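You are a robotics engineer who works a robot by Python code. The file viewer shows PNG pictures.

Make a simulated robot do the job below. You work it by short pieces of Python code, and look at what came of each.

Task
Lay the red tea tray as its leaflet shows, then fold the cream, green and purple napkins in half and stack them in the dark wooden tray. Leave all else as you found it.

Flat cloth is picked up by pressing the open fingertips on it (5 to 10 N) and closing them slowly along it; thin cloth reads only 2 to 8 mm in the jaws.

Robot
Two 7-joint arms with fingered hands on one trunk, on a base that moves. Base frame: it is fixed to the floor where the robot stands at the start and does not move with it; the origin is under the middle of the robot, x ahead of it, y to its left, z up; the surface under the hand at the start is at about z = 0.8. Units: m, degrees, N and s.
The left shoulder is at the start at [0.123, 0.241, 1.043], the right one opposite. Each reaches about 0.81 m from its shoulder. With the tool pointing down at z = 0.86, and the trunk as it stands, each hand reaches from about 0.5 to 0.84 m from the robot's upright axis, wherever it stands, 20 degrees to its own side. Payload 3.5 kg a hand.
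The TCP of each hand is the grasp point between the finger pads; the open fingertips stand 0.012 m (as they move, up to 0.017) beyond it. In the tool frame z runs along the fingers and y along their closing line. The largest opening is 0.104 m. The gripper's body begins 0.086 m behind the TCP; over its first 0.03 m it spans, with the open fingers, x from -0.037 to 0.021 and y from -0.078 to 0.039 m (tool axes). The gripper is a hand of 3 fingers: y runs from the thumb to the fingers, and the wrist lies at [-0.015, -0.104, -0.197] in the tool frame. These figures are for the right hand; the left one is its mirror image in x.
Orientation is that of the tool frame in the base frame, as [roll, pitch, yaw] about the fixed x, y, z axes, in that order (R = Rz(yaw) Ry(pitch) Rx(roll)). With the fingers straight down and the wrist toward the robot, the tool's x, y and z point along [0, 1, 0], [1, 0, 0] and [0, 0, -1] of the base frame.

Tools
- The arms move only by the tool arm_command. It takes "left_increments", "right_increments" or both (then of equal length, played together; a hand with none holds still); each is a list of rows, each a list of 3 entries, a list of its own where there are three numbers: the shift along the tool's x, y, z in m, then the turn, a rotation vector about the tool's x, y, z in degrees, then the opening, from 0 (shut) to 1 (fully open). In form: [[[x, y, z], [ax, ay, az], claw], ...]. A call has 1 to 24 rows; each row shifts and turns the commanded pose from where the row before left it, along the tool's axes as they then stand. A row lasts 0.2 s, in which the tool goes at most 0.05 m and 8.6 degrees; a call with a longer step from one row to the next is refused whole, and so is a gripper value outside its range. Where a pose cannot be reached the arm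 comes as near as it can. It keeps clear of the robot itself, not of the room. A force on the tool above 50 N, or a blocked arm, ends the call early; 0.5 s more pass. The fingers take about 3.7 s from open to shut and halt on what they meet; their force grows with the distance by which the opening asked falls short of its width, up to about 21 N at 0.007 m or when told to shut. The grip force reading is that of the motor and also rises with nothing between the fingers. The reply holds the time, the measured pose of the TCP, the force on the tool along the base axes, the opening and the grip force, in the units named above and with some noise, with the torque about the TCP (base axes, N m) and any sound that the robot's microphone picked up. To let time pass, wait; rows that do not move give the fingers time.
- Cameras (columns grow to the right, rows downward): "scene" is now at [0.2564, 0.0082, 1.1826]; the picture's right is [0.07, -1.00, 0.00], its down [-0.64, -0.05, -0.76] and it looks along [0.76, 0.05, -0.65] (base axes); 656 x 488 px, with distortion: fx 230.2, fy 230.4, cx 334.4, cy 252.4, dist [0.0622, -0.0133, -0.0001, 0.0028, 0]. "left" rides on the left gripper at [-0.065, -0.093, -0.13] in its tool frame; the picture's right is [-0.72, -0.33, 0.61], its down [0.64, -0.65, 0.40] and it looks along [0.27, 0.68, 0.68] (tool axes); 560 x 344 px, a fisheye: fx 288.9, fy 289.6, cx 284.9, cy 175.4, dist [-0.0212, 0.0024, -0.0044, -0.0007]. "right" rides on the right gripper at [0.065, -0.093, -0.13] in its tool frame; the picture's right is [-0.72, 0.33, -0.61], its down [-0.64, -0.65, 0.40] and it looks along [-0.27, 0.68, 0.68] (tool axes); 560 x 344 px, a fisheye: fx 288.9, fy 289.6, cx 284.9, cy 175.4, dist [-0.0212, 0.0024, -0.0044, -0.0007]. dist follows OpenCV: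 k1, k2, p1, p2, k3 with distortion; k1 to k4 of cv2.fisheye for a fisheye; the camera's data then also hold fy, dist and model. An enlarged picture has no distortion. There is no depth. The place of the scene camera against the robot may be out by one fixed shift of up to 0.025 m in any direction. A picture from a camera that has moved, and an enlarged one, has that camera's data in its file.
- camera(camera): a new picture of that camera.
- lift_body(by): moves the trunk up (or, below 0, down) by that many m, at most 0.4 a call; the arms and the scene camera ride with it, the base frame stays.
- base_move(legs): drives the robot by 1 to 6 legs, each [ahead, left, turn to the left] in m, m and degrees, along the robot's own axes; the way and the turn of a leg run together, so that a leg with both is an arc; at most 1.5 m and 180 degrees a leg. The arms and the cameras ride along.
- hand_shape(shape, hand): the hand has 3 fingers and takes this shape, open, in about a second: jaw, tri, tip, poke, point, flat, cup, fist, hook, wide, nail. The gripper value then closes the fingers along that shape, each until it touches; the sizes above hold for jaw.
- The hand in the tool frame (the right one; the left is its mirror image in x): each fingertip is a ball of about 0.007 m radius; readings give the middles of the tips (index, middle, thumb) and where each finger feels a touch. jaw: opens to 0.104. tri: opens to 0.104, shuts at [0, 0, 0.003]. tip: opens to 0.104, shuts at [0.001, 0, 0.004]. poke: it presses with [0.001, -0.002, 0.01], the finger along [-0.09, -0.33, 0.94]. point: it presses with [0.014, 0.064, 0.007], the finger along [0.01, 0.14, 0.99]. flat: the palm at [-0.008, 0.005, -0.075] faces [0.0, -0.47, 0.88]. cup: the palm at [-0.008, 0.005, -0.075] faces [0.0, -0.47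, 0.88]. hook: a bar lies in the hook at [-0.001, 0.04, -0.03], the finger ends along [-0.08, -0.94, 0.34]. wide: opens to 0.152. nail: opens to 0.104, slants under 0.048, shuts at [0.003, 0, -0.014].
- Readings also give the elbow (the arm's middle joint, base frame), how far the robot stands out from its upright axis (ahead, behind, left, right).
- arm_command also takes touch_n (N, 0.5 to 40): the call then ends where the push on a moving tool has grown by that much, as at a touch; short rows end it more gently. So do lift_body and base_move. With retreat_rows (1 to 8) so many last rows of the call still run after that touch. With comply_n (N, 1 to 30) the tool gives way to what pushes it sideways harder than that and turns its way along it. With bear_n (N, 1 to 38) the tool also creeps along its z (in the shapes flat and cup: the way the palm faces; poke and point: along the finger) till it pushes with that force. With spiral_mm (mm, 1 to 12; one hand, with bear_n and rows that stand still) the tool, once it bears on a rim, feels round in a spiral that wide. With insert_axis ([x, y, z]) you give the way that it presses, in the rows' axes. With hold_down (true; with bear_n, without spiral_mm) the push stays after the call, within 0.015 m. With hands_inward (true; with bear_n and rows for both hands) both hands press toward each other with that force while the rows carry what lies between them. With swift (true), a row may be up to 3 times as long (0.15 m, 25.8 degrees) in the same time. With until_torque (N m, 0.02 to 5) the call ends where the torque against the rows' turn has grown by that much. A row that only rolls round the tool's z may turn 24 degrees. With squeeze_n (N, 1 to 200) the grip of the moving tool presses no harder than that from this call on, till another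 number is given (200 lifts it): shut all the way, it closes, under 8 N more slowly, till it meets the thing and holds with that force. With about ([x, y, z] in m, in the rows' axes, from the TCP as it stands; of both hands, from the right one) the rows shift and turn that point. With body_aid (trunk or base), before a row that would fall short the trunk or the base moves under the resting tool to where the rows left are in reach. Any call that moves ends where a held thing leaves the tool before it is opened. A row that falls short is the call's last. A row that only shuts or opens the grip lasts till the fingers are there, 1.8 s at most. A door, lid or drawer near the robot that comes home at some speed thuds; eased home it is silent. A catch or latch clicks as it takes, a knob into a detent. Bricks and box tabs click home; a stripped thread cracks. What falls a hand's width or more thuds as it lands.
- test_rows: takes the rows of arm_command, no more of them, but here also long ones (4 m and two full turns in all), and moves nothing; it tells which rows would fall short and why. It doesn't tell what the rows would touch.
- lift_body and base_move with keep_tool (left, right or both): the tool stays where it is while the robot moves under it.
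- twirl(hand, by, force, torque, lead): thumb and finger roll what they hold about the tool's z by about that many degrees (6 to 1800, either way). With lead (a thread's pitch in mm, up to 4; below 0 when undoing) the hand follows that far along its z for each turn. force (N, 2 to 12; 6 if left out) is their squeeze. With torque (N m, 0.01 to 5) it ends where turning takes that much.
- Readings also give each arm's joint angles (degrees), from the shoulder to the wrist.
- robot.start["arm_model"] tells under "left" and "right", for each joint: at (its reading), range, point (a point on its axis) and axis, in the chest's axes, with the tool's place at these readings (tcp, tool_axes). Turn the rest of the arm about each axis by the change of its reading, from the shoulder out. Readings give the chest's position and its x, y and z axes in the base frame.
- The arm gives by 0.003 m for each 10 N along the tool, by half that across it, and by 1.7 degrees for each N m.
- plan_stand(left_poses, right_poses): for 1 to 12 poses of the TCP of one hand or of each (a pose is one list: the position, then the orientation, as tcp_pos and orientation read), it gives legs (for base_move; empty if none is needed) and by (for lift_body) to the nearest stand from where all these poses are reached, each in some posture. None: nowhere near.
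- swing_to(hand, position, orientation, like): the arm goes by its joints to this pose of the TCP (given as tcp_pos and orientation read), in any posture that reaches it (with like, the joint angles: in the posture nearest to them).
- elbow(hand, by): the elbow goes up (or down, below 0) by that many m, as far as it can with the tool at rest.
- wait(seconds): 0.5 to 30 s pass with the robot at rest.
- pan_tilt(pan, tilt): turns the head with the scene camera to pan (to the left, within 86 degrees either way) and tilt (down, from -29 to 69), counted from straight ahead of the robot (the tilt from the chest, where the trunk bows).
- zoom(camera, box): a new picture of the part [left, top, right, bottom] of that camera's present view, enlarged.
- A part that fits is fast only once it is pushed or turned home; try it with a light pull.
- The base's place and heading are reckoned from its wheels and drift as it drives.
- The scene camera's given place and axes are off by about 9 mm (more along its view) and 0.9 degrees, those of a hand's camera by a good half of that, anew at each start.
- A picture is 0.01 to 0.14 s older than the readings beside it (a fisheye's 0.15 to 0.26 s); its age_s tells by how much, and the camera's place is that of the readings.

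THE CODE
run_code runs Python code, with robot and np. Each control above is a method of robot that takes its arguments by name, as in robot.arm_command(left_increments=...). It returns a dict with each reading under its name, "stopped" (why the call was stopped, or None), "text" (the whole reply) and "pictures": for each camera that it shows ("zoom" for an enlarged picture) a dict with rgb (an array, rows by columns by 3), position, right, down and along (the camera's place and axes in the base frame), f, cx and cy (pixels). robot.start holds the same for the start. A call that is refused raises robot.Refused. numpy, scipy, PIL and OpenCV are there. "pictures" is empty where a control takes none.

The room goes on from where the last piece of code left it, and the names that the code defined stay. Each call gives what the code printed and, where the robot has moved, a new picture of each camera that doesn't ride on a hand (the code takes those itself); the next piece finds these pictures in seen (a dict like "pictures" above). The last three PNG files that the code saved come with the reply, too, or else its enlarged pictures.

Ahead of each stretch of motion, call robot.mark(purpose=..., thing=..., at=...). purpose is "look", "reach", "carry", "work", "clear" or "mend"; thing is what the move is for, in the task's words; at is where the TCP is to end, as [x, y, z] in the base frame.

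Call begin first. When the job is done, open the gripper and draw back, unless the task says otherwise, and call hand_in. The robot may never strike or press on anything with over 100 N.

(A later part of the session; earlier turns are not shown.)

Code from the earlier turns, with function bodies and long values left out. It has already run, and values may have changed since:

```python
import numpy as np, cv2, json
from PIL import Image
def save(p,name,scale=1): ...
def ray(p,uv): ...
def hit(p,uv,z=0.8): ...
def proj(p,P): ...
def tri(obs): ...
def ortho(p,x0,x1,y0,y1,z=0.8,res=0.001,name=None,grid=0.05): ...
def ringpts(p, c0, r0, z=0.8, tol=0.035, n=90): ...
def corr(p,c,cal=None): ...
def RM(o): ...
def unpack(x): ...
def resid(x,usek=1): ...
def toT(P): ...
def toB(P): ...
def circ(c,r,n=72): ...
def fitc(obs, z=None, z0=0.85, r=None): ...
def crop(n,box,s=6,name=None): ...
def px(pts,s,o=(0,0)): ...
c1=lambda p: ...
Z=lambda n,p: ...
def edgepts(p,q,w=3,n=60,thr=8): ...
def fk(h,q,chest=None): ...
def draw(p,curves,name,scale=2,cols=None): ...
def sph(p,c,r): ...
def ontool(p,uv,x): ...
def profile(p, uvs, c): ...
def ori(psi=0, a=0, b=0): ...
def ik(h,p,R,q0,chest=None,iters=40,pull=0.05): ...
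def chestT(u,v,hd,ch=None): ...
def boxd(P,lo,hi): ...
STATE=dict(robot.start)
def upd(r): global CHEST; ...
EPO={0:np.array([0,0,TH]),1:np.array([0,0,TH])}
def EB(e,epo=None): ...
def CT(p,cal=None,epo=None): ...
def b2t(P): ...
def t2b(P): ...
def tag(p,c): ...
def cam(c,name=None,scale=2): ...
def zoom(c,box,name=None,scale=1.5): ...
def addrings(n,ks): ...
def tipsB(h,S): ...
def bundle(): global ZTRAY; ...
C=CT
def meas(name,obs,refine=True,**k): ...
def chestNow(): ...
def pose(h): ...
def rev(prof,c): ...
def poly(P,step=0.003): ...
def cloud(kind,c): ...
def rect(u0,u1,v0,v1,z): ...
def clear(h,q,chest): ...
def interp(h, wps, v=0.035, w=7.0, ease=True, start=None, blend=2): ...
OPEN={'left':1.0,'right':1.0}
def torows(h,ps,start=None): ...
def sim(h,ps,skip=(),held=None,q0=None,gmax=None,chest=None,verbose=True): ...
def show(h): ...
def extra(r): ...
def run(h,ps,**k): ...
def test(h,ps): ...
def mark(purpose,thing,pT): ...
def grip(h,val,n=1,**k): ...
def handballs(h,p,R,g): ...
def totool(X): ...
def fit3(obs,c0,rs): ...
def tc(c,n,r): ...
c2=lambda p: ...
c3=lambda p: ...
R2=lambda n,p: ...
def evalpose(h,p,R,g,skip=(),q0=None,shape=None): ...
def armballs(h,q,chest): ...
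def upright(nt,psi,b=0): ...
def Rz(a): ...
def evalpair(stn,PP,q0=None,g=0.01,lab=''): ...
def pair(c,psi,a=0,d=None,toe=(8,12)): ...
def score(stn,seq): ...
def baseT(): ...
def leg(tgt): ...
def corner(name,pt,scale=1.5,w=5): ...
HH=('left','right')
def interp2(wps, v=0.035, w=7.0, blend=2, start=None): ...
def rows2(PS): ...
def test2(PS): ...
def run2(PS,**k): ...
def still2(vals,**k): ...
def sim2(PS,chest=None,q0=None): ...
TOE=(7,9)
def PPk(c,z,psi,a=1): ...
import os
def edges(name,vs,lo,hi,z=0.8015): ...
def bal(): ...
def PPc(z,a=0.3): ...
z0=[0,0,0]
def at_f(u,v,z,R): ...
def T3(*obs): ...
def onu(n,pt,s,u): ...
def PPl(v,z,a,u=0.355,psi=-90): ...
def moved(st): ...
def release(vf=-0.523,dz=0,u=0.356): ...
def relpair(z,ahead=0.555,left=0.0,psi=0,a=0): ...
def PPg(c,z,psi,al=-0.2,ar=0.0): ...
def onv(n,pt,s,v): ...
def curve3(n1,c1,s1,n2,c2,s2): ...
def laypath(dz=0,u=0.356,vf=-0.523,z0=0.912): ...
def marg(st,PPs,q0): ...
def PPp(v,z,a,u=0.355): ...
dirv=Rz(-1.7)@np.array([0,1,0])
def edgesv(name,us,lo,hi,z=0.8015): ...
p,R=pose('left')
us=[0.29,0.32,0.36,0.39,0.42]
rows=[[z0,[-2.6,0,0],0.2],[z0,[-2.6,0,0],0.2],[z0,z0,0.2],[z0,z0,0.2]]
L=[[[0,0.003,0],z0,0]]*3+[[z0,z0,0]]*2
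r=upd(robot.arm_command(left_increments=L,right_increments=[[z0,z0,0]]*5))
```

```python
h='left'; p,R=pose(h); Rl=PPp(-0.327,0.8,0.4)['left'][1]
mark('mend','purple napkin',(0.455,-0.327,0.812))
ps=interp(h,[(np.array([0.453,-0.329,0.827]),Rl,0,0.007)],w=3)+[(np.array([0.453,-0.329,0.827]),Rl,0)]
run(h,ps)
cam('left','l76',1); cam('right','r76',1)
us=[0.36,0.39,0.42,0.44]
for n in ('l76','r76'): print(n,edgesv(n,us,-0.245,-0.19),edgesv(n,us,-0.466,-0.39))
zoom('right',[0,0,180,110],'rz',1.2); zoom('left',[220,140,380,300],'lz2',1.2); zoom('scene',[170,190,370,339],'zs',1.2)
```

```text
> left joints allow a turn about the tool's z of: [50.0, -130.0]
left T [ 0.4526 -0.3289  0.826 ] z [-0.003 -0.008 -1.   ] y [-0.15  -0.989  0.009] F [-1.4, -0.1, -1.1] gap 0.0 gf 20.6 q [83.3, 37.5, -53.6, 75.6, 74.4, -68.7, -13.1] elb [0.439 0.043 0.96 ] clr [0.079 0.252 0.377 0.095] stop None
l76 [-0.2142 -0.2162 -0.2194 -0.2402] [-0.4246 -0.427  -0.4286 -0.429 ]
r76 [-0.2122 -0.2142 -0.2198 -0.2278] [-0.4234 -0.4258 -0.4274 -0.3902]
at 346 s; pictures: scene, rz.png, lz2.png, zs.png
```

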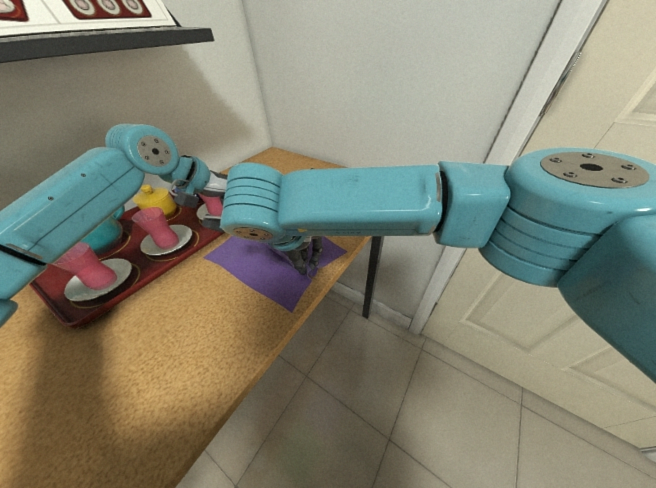

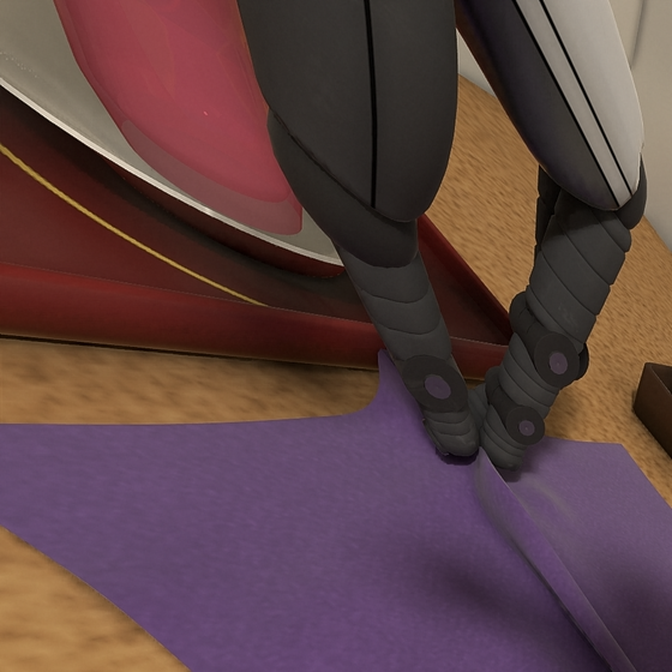

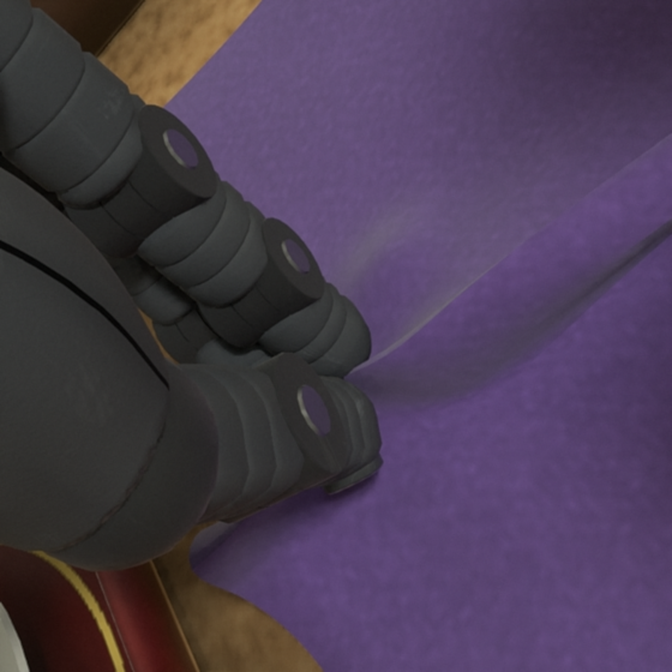

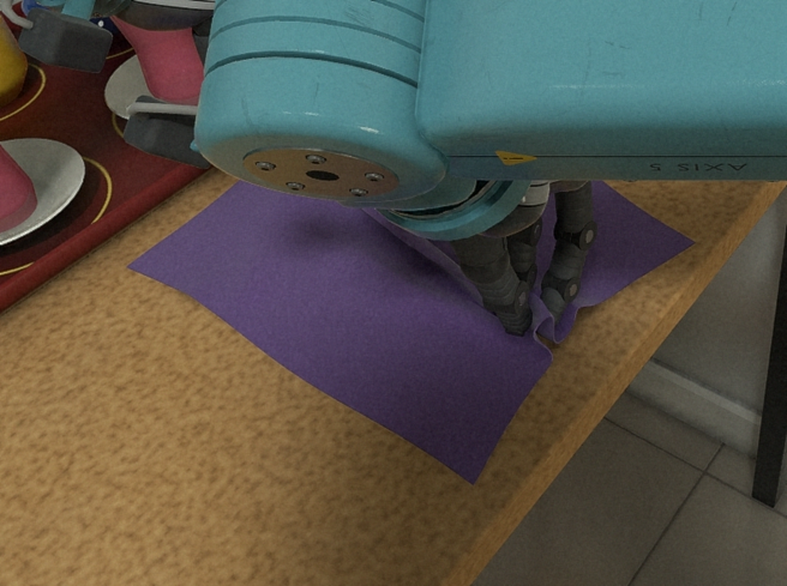

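```python
mark('work','purple napkin',(0.265,-0.335,0.955))
P0={h:pose(h) for h in HH}; print(np.linalg.norm(P0['left'][0][:2]-P0['right'][0][:2]))
DD=0.094
PS=interp2([(PPp(-0.316,0.85,0,0.359),0,0.009),(PPp(-0.335,0.958,8,0.357),0,0.016)])
for h in HH: PS[h]+= [PS[h][-1]]*2
sim2(PS); t=robot.test_rows(**rows2(PS))['text']; print(t[:200])
if t.startswith('every row'):
    run2(PS)
    zoom('scene',[190,170,390,319],'zs',1.5); cam('left','l77'); cam('right','r77')
```

```text
0.18805544395204304
left 15 rows; ikerr 0.0000 q_end [ 95  38 -51  77  79 -74 -10] qmin [ 83  38 -54  76  75 -74 -13] qmax [ 95  39 -50  79  79 -69 -10] 
   {'table': (0.0181, 0), 'redrim': (0.034, 0), 'shelf': (0.0363, 10)}
right 15 rows; ikerr 0.0000 q_end [ 130   -8  -99   77 -107   98  -74] qmin [ 106   -8  -99   77 -120   97  -74] qmax [ 130   -7  -94   80 -107  100  -69] 
   {'table': (0.007, 0)}
every row is in reach
left fingertips at the last pose, as now bent (base frame): [[0.544, -0.134, 0.954], [0.556, -0.129, 0.954], [0.546, -0.12, 0.952]]
right fingertips at the last pose, as now bent
  > left_mean force: [-1.03, 0.27, -1.21] | right_mean force: [0.71, 0.98, -0.2] | left joints allow a turn about the tool's z of: [50.0, -140.0] | right joints allow a turn about the tool's z of: [30.0, -80.0]
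left T [ 0.4518 -0.3375  0.9573] z [ 0.003 -0.138 -0.99 ] y [-0.147 -0.98   0.136] F [-1.2, 0.3, -1.3] gap 0.0 gf 20.8 q [93.6, 37.4, -47.8, 77.5, 76.8, -75.8, -10.0] elb [0.445 0.035 1.007] clr [0.037 0.254 0.381 0.152] stop None
right T [ 0.2636 -0.3313  0.9577] z [-0.001 -0.137 -0.991] y [ 0.131 -0.982  0.136] F [0.7, 1.2, -0.4] gap 0.0 gf 20.9 q [123.1, -7.2, -91.1, 77.7, -116.1, 105.2, -76.3] elb [-0.024 -0.309  1.129] clr [0.231 0.445 0.387 0.216] stop None
at 350 s; pictures: scene, zs.png, l77.png, r77.png
```

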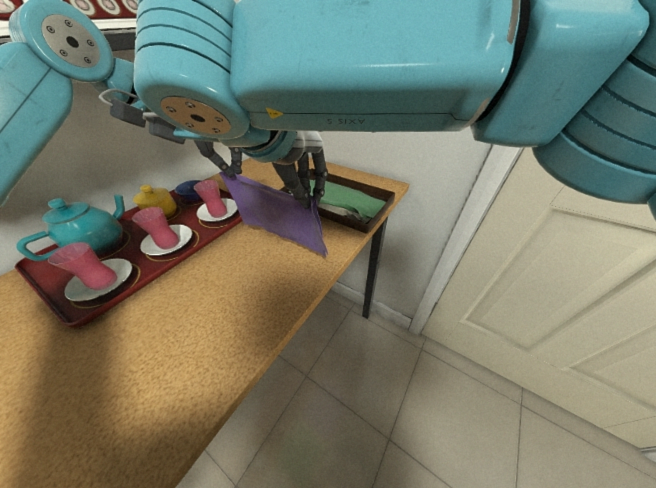

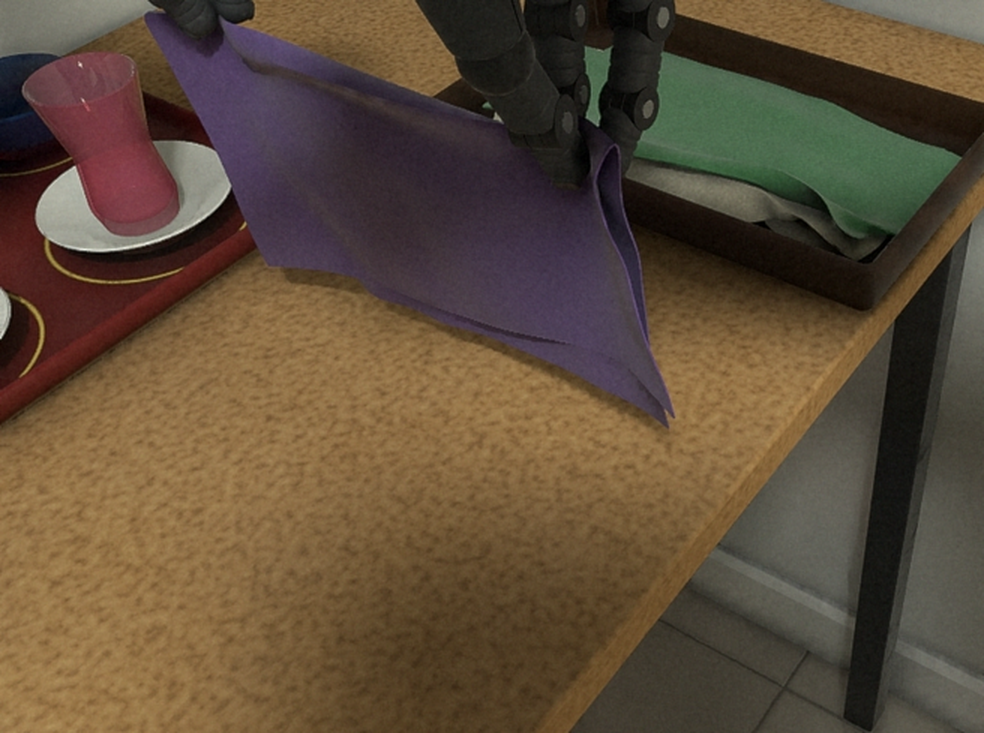

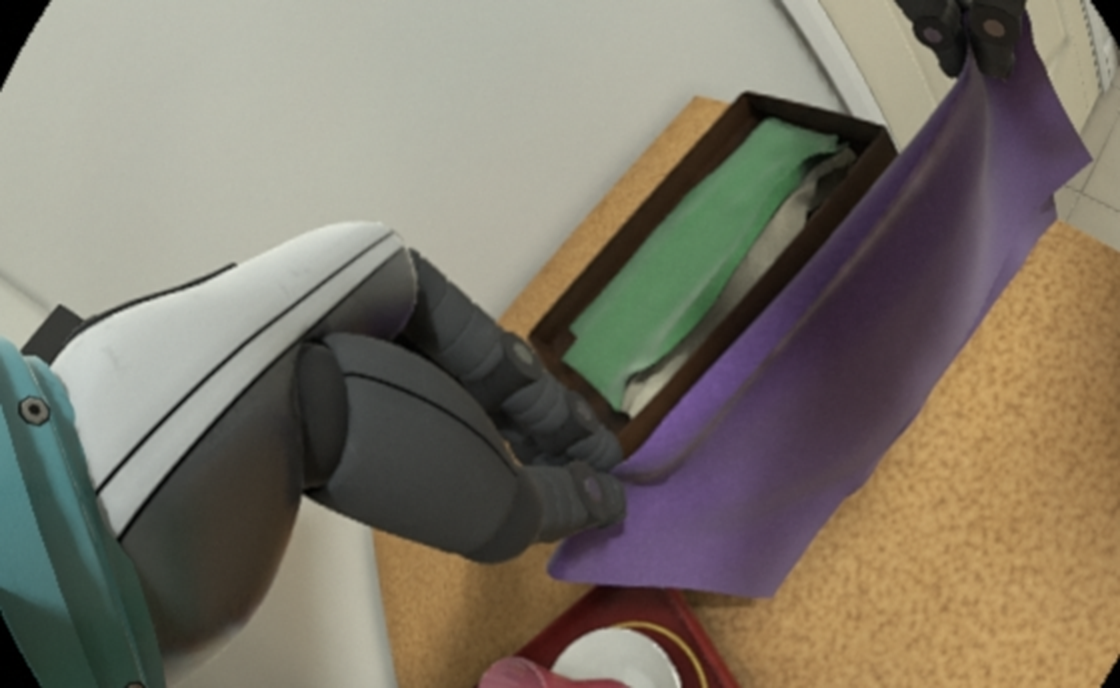

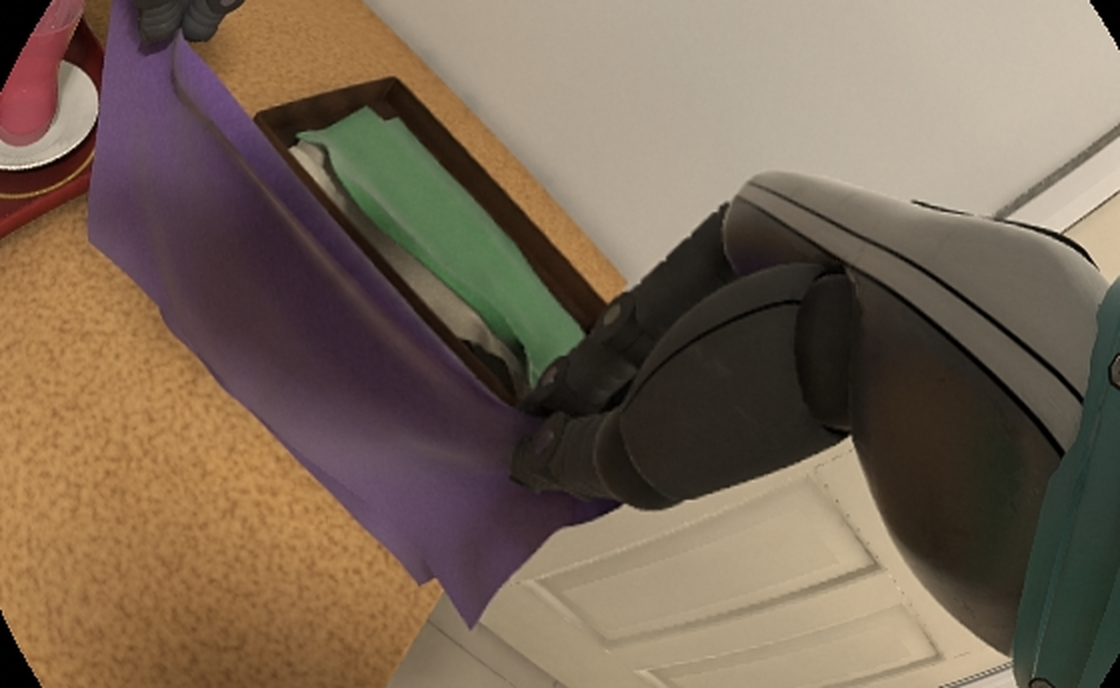

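```python
print('NL',T3(('l77',(774,597),2),('r77',(88,239),2),('zs',(268,266),1.5)))
print('NR',T3(('l77',(1092,158),2),('r77',(473,629),2),('zs',(675,418),1.5)))
print('FR',T3(('l77',(1056,218),2),('r77',(421,586),2),('zs',(668,429),1.5)))
print('topL',T3(('l77',(548,572),2),('zs',(144,15),1.5)))
print('low',T3(('l77',(852,494),2),('r77',(165,322),2),('zs',(372,294),1.5)))
print('green NL',T3(('l77',(563,360),2),('r77',(366,106),2)))
print(leg((-0.085,-0.03,-58)))
```

```text
NL (array([ 0.4613, -0.3256,  0.8239]), [0.0008, 0.0027, 0.0022])
NR (array([ 0.2141, -0.3169,  0.8625]), [0.0006, 0.001, 0.0004])
FR (array([ 0.232 , -0.3344,  0.8292]), [0.0003, 0.0017, 0.0016])
topL (array([ 0.4843, -0.3295,  0.9454]), [0.0006, 0.0006])
low (array([ 0.403 , -0.3364,  0.8223]), [0.0003, 0.0024, 0.0027])
green NL (array([ 0.4845, -0.5874,  0.8128]), [0.0005, 0.0005])
[0.1387, -0.0725, -0.76]
at 350 s; pictures: none, as the robot has not moved
```

```python
mark('carry','purple napkin',(0.262,-0.517,0.84))
PS=interp2([(PPl(-0.42,0.972,14,0.351),0,0.022),(PPl(-0.50,0.972,20,0.349),0,0.02)],w=4)
sim2(PS); t=robot.test_rows(**rows2(PS))['text']; print(t[:100])
if t.startswith('every row'):
    run2(PS)
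    b=baseT(); r=upd(robot.base_move(legs=[leg((b[0]+0.006,b[1]-0.155,b[2]))])); extra(r); print(baseT(),r['stopped'])
    EPO[7]=EPO[6].copy(); EP=7
    for h in HH: show(h)
    zoom('scene',[215,130,415,279],'zt',1.5); cam('left','l78'); cam('right','r78')
```

```text
left 10 rows; ikerr 0.0000 q_end [107   6 -46  21  77 -55 -37] qmin [ 94   6 -49  21  73 -75 -37] qmax [107  36 -46  76  77 -55 -10] 
   {'shelf': (0.0385, 0)}
right 10 rows; ikerr 0.0000 q_end [ 126    0 -106   66 -122   85  -90] qmin [ 124   -7 -106   66 -122   85  -90] qmax [ 127    0  -93   77 -115  104  -77] 
   {}
every row is in reach
left fingertips at the last pose, as now bent (base frame): [[0.6, -0.287, 0.9
  > left joints allow a turn about the tool's z of: [0.0, 0.0] | right joints allow a turn about the tool's z of: [30.0, -70.0]
left T [ 0.4425 -0.4999  0.972 ] z [-0.007 -0.342 -0.94 ] y [-0.126 -0.932  0.34 ] F [-1.4, 0.6, -1.2] gap 0.0 gf 21.0 q [107.5, 5.1, -43.9, 19.1, 76.1, -55.6, -38.4] elb [ 0.34  -0.095  1.071] clr [0.047 0.264 0.241 0.192] stop None
right T [ 0.2541 -0.5     0.9716] z [-0.005 -0.341 -0.94 ] y [ 0.151 -0.93   0.337] F [1.7, 1.7, 0.3] gap 0.0 gf 21.2 q [122.9, 0.8, -100.8, 65.7, -127.6, 88.5, -91.9] elb [-0.056 -0.339  1.125] clr [0.244 0.456 0.24  0.216] stop None
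[ -0.0909  -0.0309 -57.2389] None
left T [ 0.4489 -0.654   0.9713] z [-0.007 -0.342 -0.94 ] y [-0.126 -0.932  0.34 ] F [-0.8, 0.6, -1.2] gap 0.0 gf 20.7 q [107.5, 5.1, -43.9, 19.1, 76.1, -55.6, -38.3] elb [ 0.346 -0.249  1.071] clr [0.041 0.257 0.086 0.192] stop None
right T [ 0.2606 -0.6539  0.9714] z [-0.005 -0.341 -0.94 ] y [ 0.151 -0.93   0.337] F [1.5, 1.2, -0.2] gap 0.0 gf 21.1 q [122.9, 0.7, -100.7, 65.6, -127.6, 88.5, -91.9] elb [-0.049 -0.492  1.125] clr [0.239 0.449 0.087 0.216] stop None
at 357 s; pictures: scene, zt.png, l78.png, r78.png
```

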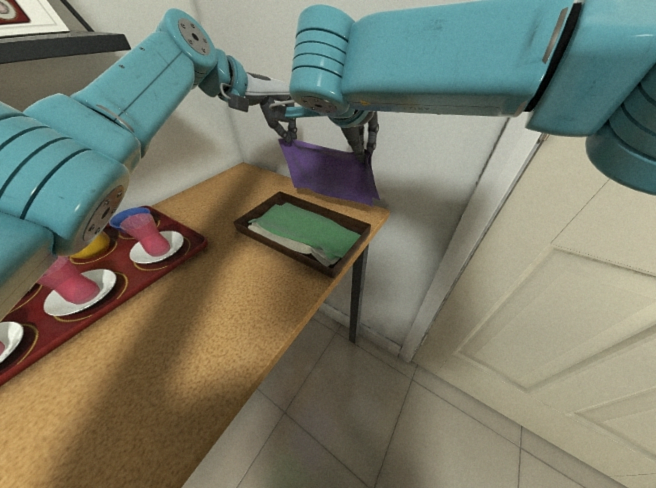

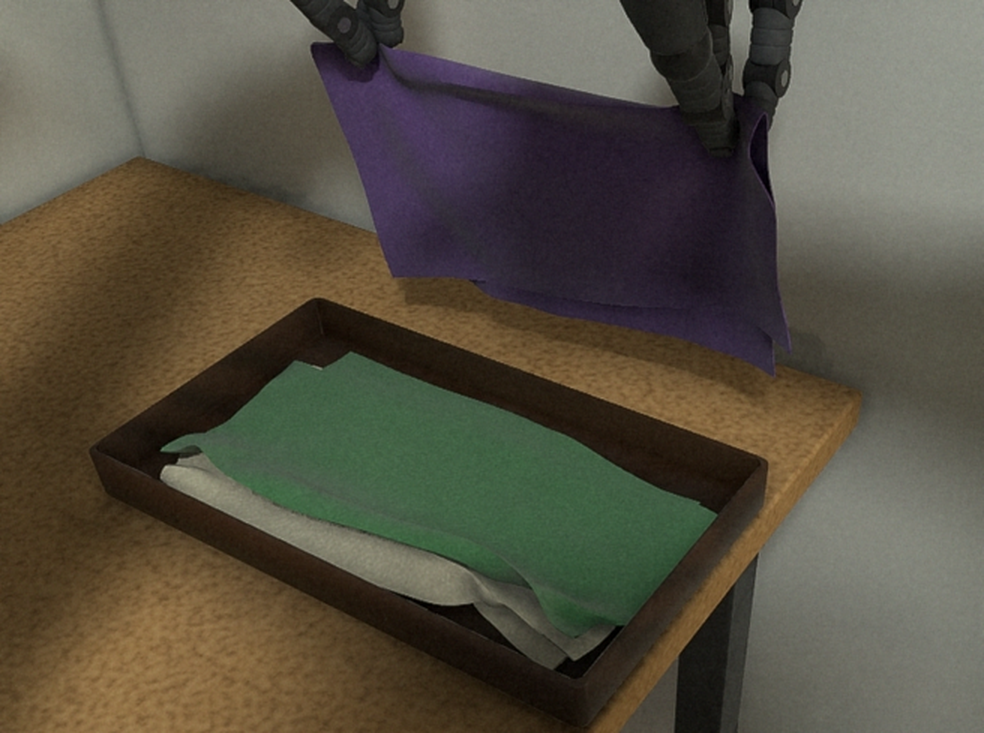

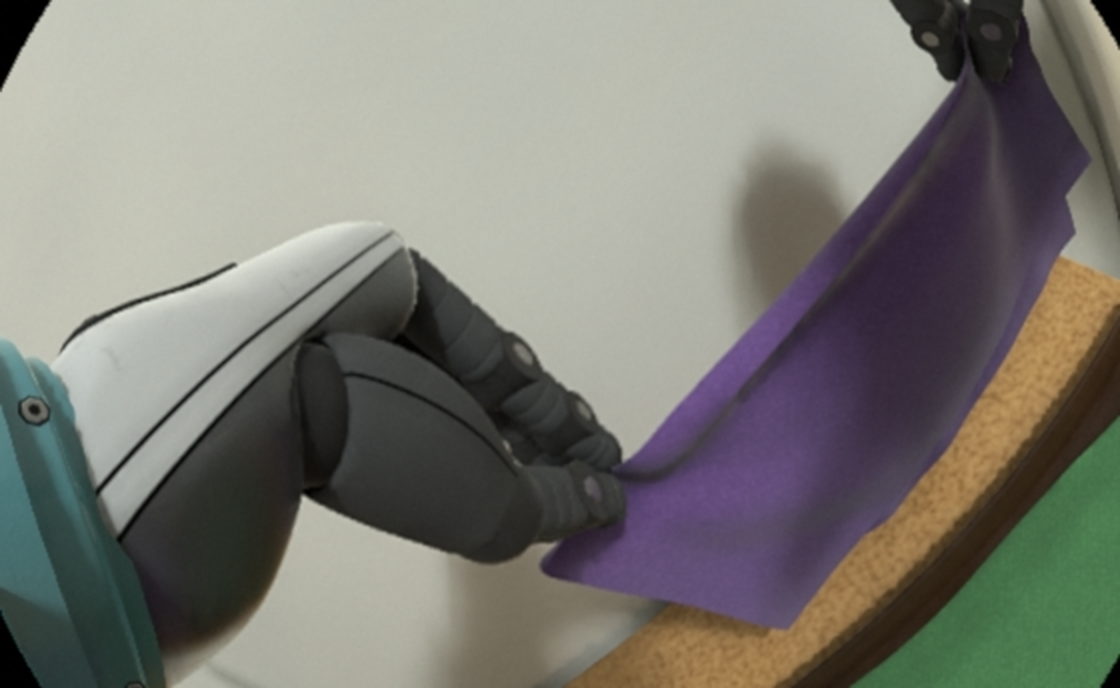

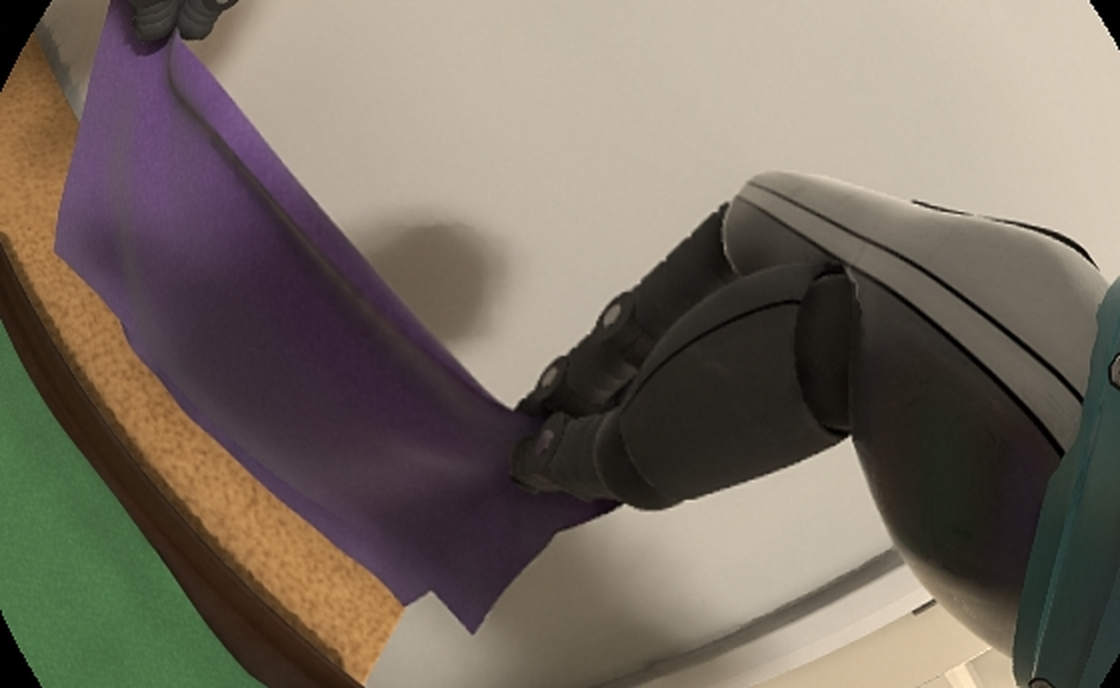

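```python
print('NL',T3(('l78',(789,628),2),('r78',(54,249),2),('zt',(393,277),1.5)),T3(('l78',(789,628),2),('r78',(54,249),2)))
print('NR',T3(('l78',(1091,157),2),('r78',(473,635),2),('zt',(791,354),1.5)),T3(('l78',(1091,157),2),('r78',(473,635),2)))
print('FR',T3(('l78',(1076,233),2),('r78',(405,607),2),('zt',(774,378),1.5)),T3(('l78',(1076,233),2),('r78',(405,607),2)))
print('topL',T3(('l78',(540,567),2),('zt',(311,45),1.5)))
print('tray',hit(*Z('zt',[(89,451),(318,297),(768,461),(584,687)]),0.823).round(4))
print('green',hit(*Z('zt',[(295,361),(351,352),(717,513)]),0.811).round(4))
zoom('scene',[255,135,335,205],'za',1.3); zoom('left',[330,220,470,330],'lz',1.2)
```

```text
NL (array([ 0.4568, -0.6514,  0.84  ]), [0.0006, 0.0039, 0.0045]) (array([ 0.4552, -0.6457,  0.8471]), [0.0008, 0.0008])
NR (array([ 0.212 , -0.6549,  0.8778]), [0.0043, 0.0011, 0.0053]) (array([ 0.2121, -0.6557,  0.8809]), [0.0016, 0.0016])
FR (array([ 0.2288, -0.6698,  0.8442]), [0.0006, 0.0014, 0.0009]) (array([ 0.2316, -0.6663,  0.8485]), [0.0004, 0.0004])
topL (array([ 0.4862, -0.6568,  0.9561]), [0.0002, 0.0002])
tray [[ 0.4968 -0.4721  0.823 ]
 [ 0.4968 -0.6362  0.823 ]
 [ 0.2125 -0.6371  0.823 ]
 [ 0.2105 -0.4747  0.823 ]]
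green [[ 0.4781 -0.5938  0.811 ]
 [ 0.4574 -0.6165  0.811 ]
 [ 0.2211 -0.6042  0.811 ]]
at 357 s; pictures: za.png, lz.png
```

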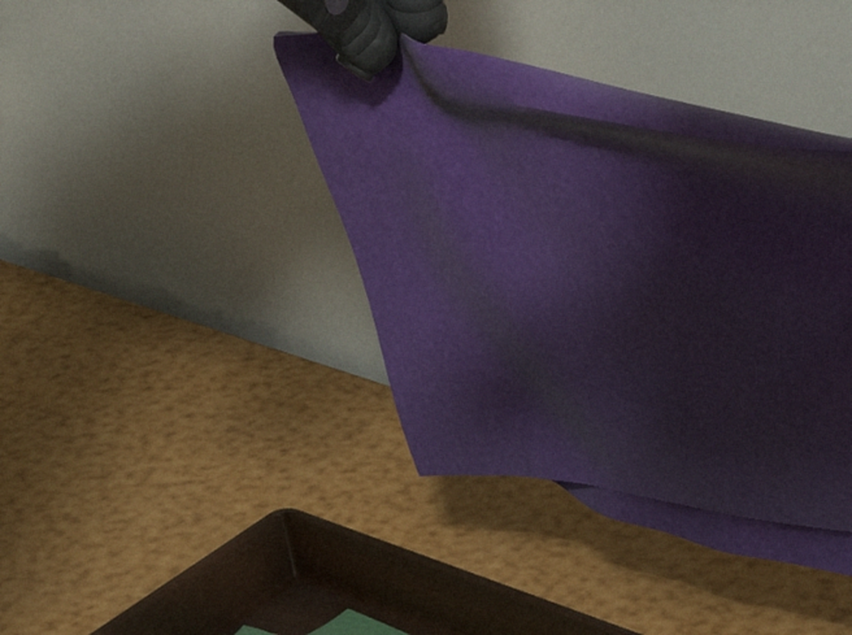

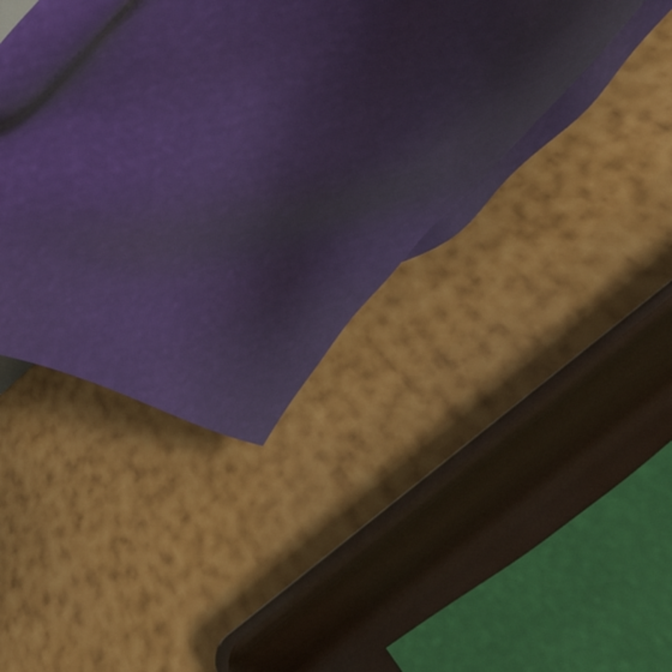

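```python
def PQ(vl,zl,vr,zr,a,uc=0.3535,D=0.1878):
    du=np.sqrt(D**2-(vl-vr)**2-(zl-zr)**2); psi=-90+np.degrees(np.arctan2(vl-vr,du)); PP=pair((uc,0,0),psi,a,DD,TOE)
    return {'left':(np.array([uc+du/2,vl,zl]),PP['left'][1]),'right':(np.array([uc-du/2,vr,zr]),PP['right'][1])}
PS=interp2([(PQ(-0.654,0.938,-0.656,0.908,22),0,0.015),(PQ(-0.607,0.91,-0.62,0.89,24),0,0.013),(PQ(-0.553,0.87,-0.578,0.864,26),0,0.013),(PQ(-0.516,0.846,-0.546,0.849,27),0,0.011),(PQ(-0.497,0.840,-0.527,0.845,27),0,0.007)])
for h in HH: PS[h]+=[PS[h][-1]]
sim2(PS); t=robot.test_rows(**{k:v[:24] for k,v in rows2(PS).items()})['text']; print(t[:60],len(PS['left']))
if t.startswith('every row'):
    run2(PS)
    zoom('scene',[215,130,415,279],'zt',1.5); zoom('left',[260,10,540,280],'lz',1.3); zoom('right',[50,0,330,280],'rz',1.3)
```

```text
left 23 rows; ikerr 0.0000 q_end [ 64  46 -44  99  50 -43  10] qmin [ 64   6 -48  23  50 -55 -36] qmax [106  46 -44  99  76 -43  10] 
   {'woodrim': (0.0103, 21), 'table': (0.0267, 22)}
right 23 rows; ikerr 0.0000 q_end [ 120   -7 -117   92 -134   93  -61] qmin [ 119   -7 -117   66 -135   85  -91] qmax [ 123    1 -102   92 -128   93  -61] 
   {'table': (0.0317, 22), 'woodrim': (0.0317, 22)}
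every row is in reach
left fingertips at the last pose, as n 23
  > left joints allow a turn about the tool's z of: [160.0, -110.0] | right joints allow a turn about the tool's z of: [60.0, -90.0]
left T [ 0.4457 -0.4974  0.84  ] z [ 0.075 -0.449 -0.89 ] y [ 0.018 -0.892  0.452] F [-0.8, 0.9, -1.5] gap 0.0 gf 20.7 q [63.4, 45.2, -43.3, 99.1, 50.2, -42.9, 9.5] elb [ 0.442 -0.042  0.906] clr [0.146 0.291 0.255 0.051] stop None
right T [ 0.2607 -0.5266  0.8453] z [ 0.077 -0.448 -0.891] y [ 0.292 -0.844  0.45 ] F [1.2, 1.9, 0.3] gap 0.0 gf 21.4 q [107.9, -2.1, -104.7, 92.1, -147.7, 101.9, -71.0] elb [-0.032 -0.493  1.046] clr [0.322 0.477 0.209 0.096] stop None
at 362 s; pictures: scene, zt.png, lz.png, rz.png
```

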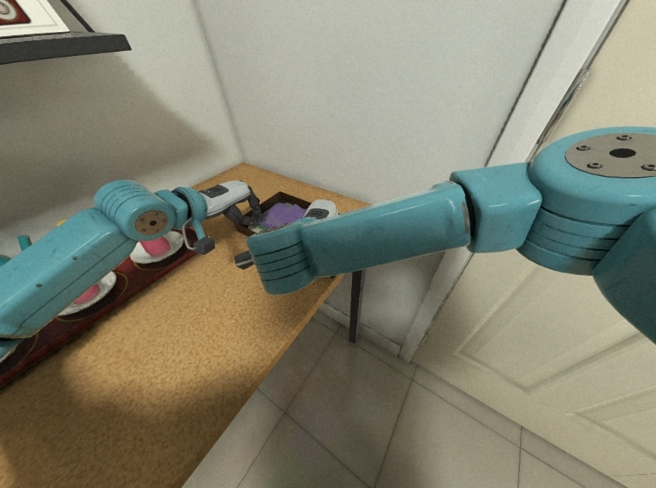

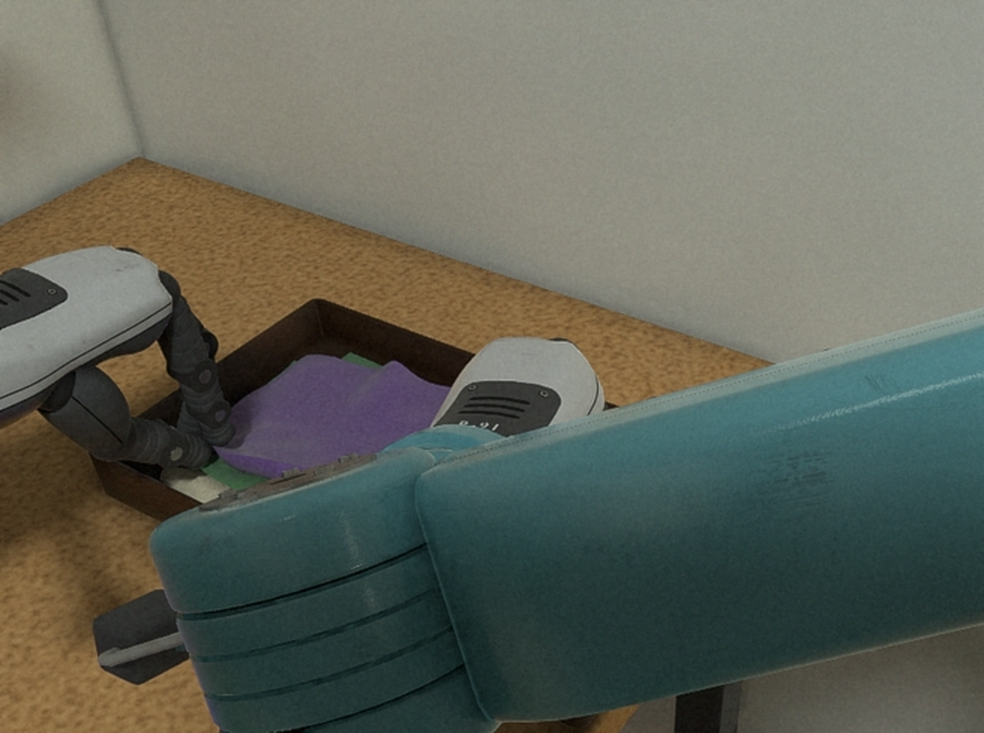

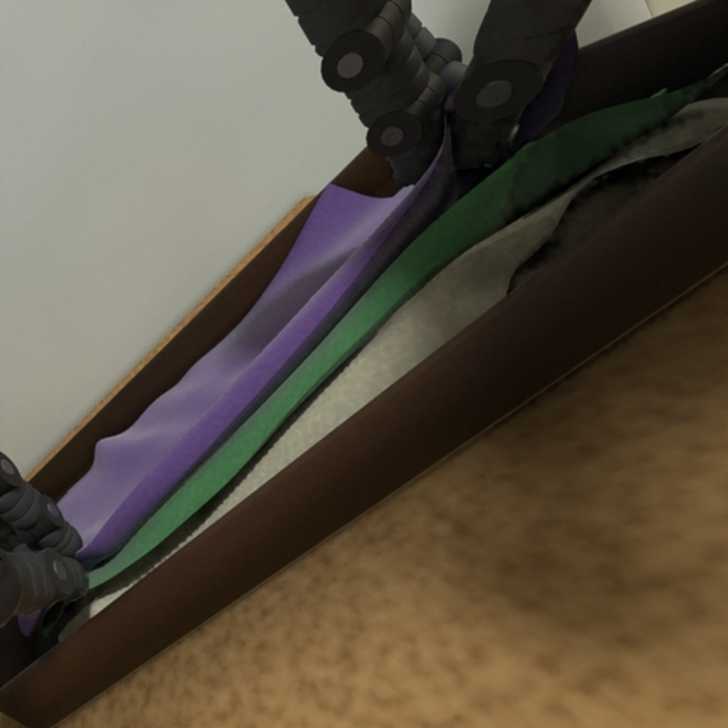

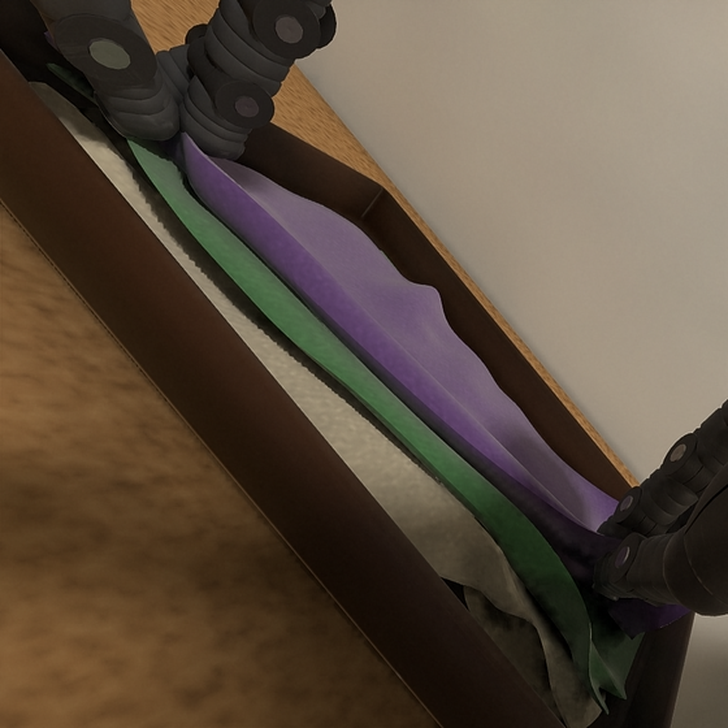

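```python
P0={h:pose(h) for h in HH}
RS={h:[] for h in HH}
for dv,dz,a,g in [(0.001,0.002,27,0),(0.002,0.005,27,0.1),(0.003,0.008,27,0.18),(0.005,0.011,26,0.22),(0.010,0.016,24,0.22),(0.018,0.024,21,0.22),(0.027,0.036,18,0.22),(0.035,0.052,14,0.22),(0.04,0.068,10,0.22),(0.04,0.072,8,0.22),(0.04,0.072,8,0.22)]:
    PP=PQ(-0.497+dv,0.84+dz,-0.527+dv,0.845+dz,a)
    for h in HH: RS[h].append(PP[h]+(g,))
sim2(RS); t=robot.test_rows(**rows2(RS))['text']; print(t[:60])
if t.startswith('every row'):
    mark('clear','purple napkin',RS['right'][-1][0])
    run2(RS)
    cam('left','l79'); cam('right','r79')
    ims=[]
    for n in ('l79','r79'):
        ortho(C(n),0.19,0.52,-0.66,-0.45,z=0.817,res=0.0004,name='tmp',grid=0.05); ims.append(np.array(Image.open('tmp.png')))
    os.remove('tmp.png'); Image.fromarray(np.hstack(ims)).save('o3.png')
```

```text
left 11 rows; ikerr 0.0000 q_end [ 83  45 -46  96  66 -73   9] qmin [ 63  45 -46  96  50 -73   9] qmax [ 83  48 -43 101  66 -43  10] 
   {'woodrim': (0.0079, 2), 'table': (0.0287, 0)}
right 11 rows; ikerr 0.0000 q_end [ 123   -1  -98   89 -117   95  -76] qmin [ 109   -3 -108   89 -146   95  -77] qmax [ 123   -1  -97   93 -117  101  -68] 
   {'woodrim': (0.0298, 3), 'table': (0.0337, 0)}
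every row is in reach
left fingertips at the last pose, as n
  > left joints allow a turn about the tool's z of: [90.0, -160.0] | right joints allow a turn about the tool's z of: [50.0, -80.0]
left T [ 0.4454 -0.4564  0.9125] z [ 0.016 -0.137 -0.99 ] y [ 0.038 -0.99   0.137] F [0.2, 0.9, -1.7] gap 0.0238 gf 0.1 q [82.1, 44.6, -44.8, 96.2, 66.2, -73.9, 8.9] elb [ 0.46  -0.075  0.969] clr [0.069 0.273 0.262 0.114] stop None
right T [ 0.2611 -0.4872  0.9181] z [ 0.016 -0.138 -0.99 ] y [ 0.314 -0.94   0.136] F [-0.6, 0.5, 0.0] gap 0.0231 gf 0.0 q [117.2, -0.8, -91.4, 89.0, -122.8, 100.1, -80.0] elb [-0.039 -0.492  1.101] clr [0.265 0.47  0.21  0.188] stop None
at 365 s; pictures: scene, l79.png, r79.png, o3.png
```

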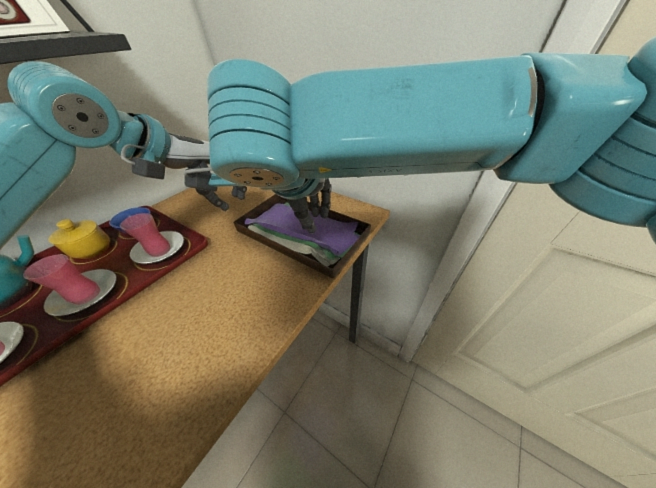

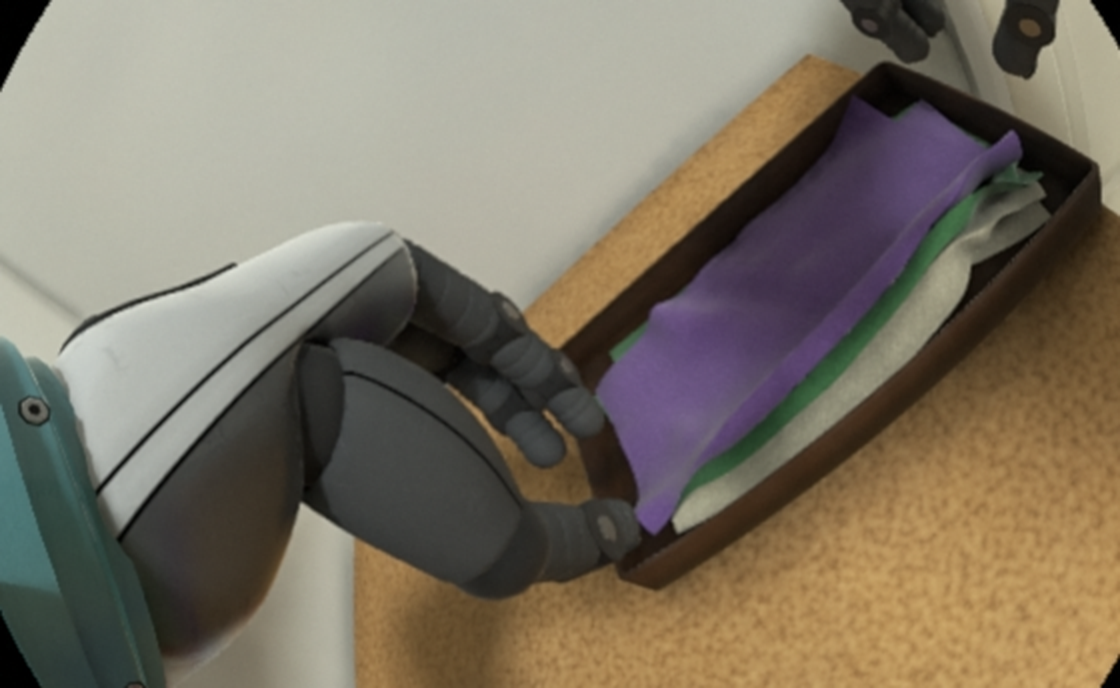

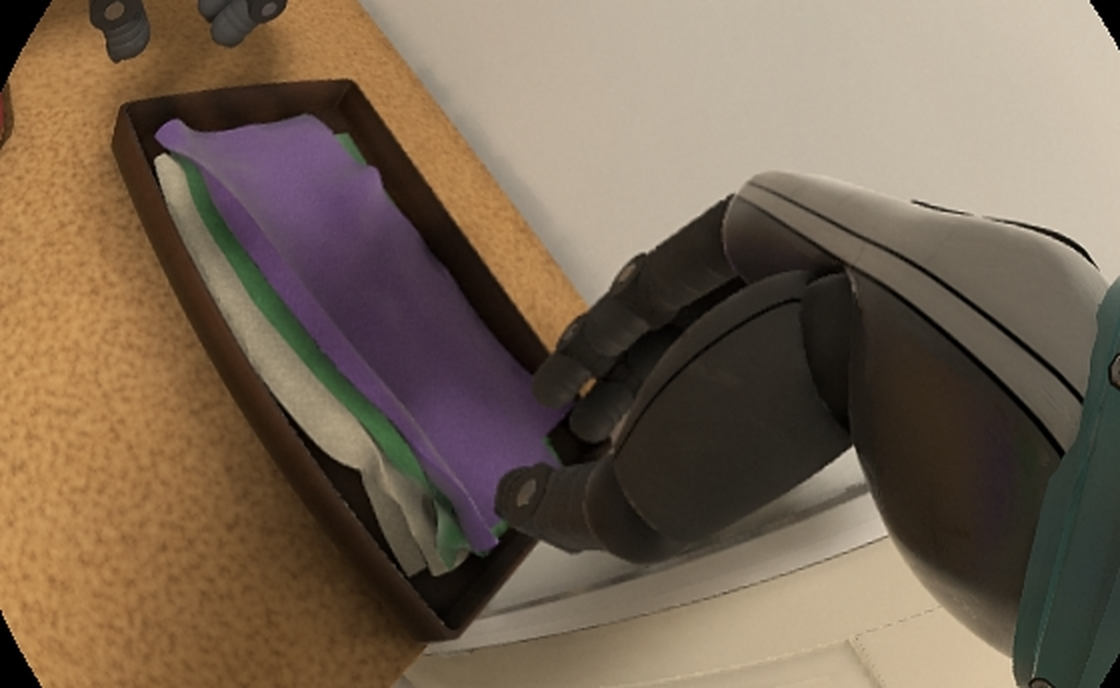

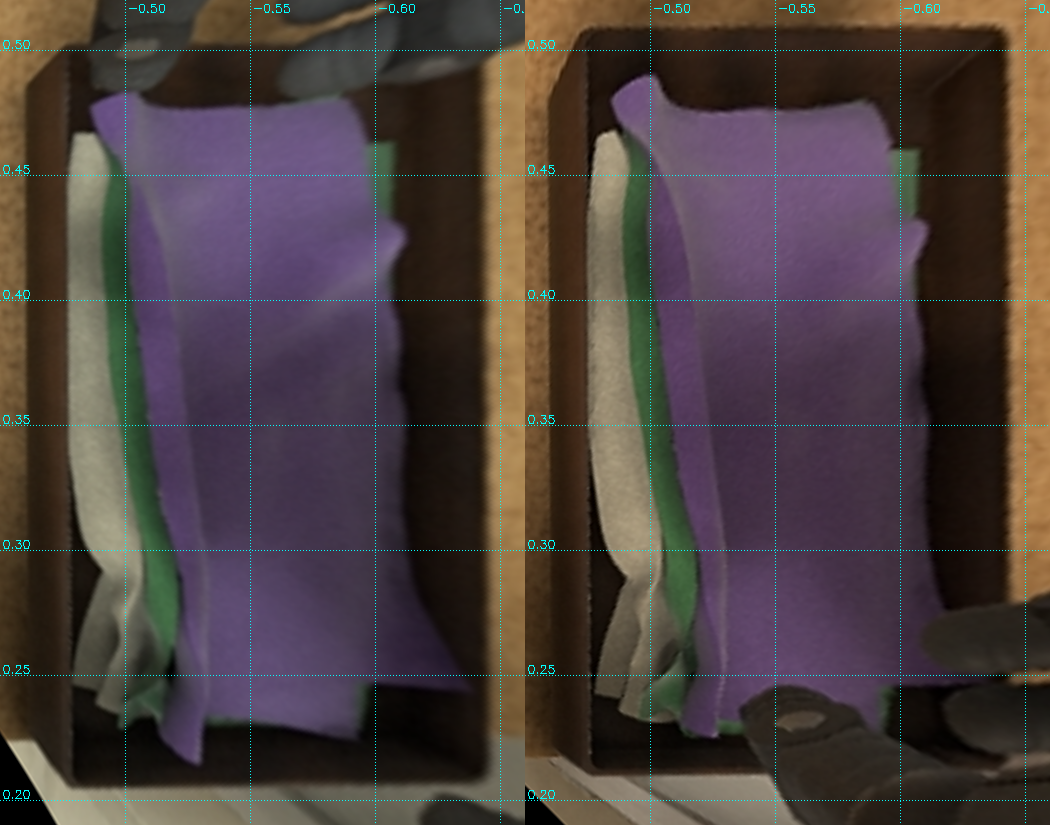

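```python
zoom('left',[400,25,540,150],'lz',1.4); zoom('right',[180,170,320,300],'rz',1.4); zoom('scene',[285,200,375,275],'zs',1.4)
print('fold end R',T3(('l79',(1013,131),2),('r79',(486,555),2)))
print('fold end L',T3(('l79',(654,534),2),('r79',(156,136),2)))
print('bump',T3(('l79',(655,307),2),('r79',(374,167),2)))
```

```text
fold end R (array([ 0.2311, -0.5065,  0.8368]), [0.004, 0.004])
fold end L (array([ 0.4743, -0.4819,  0.8235]), [0.0002, 0.0002])
bump (array([ 0.4227, -0.5966,  0.8283]), [0.0, 0.0])
at 365 s; pictures: lz.png, rz.png, zs.png
```

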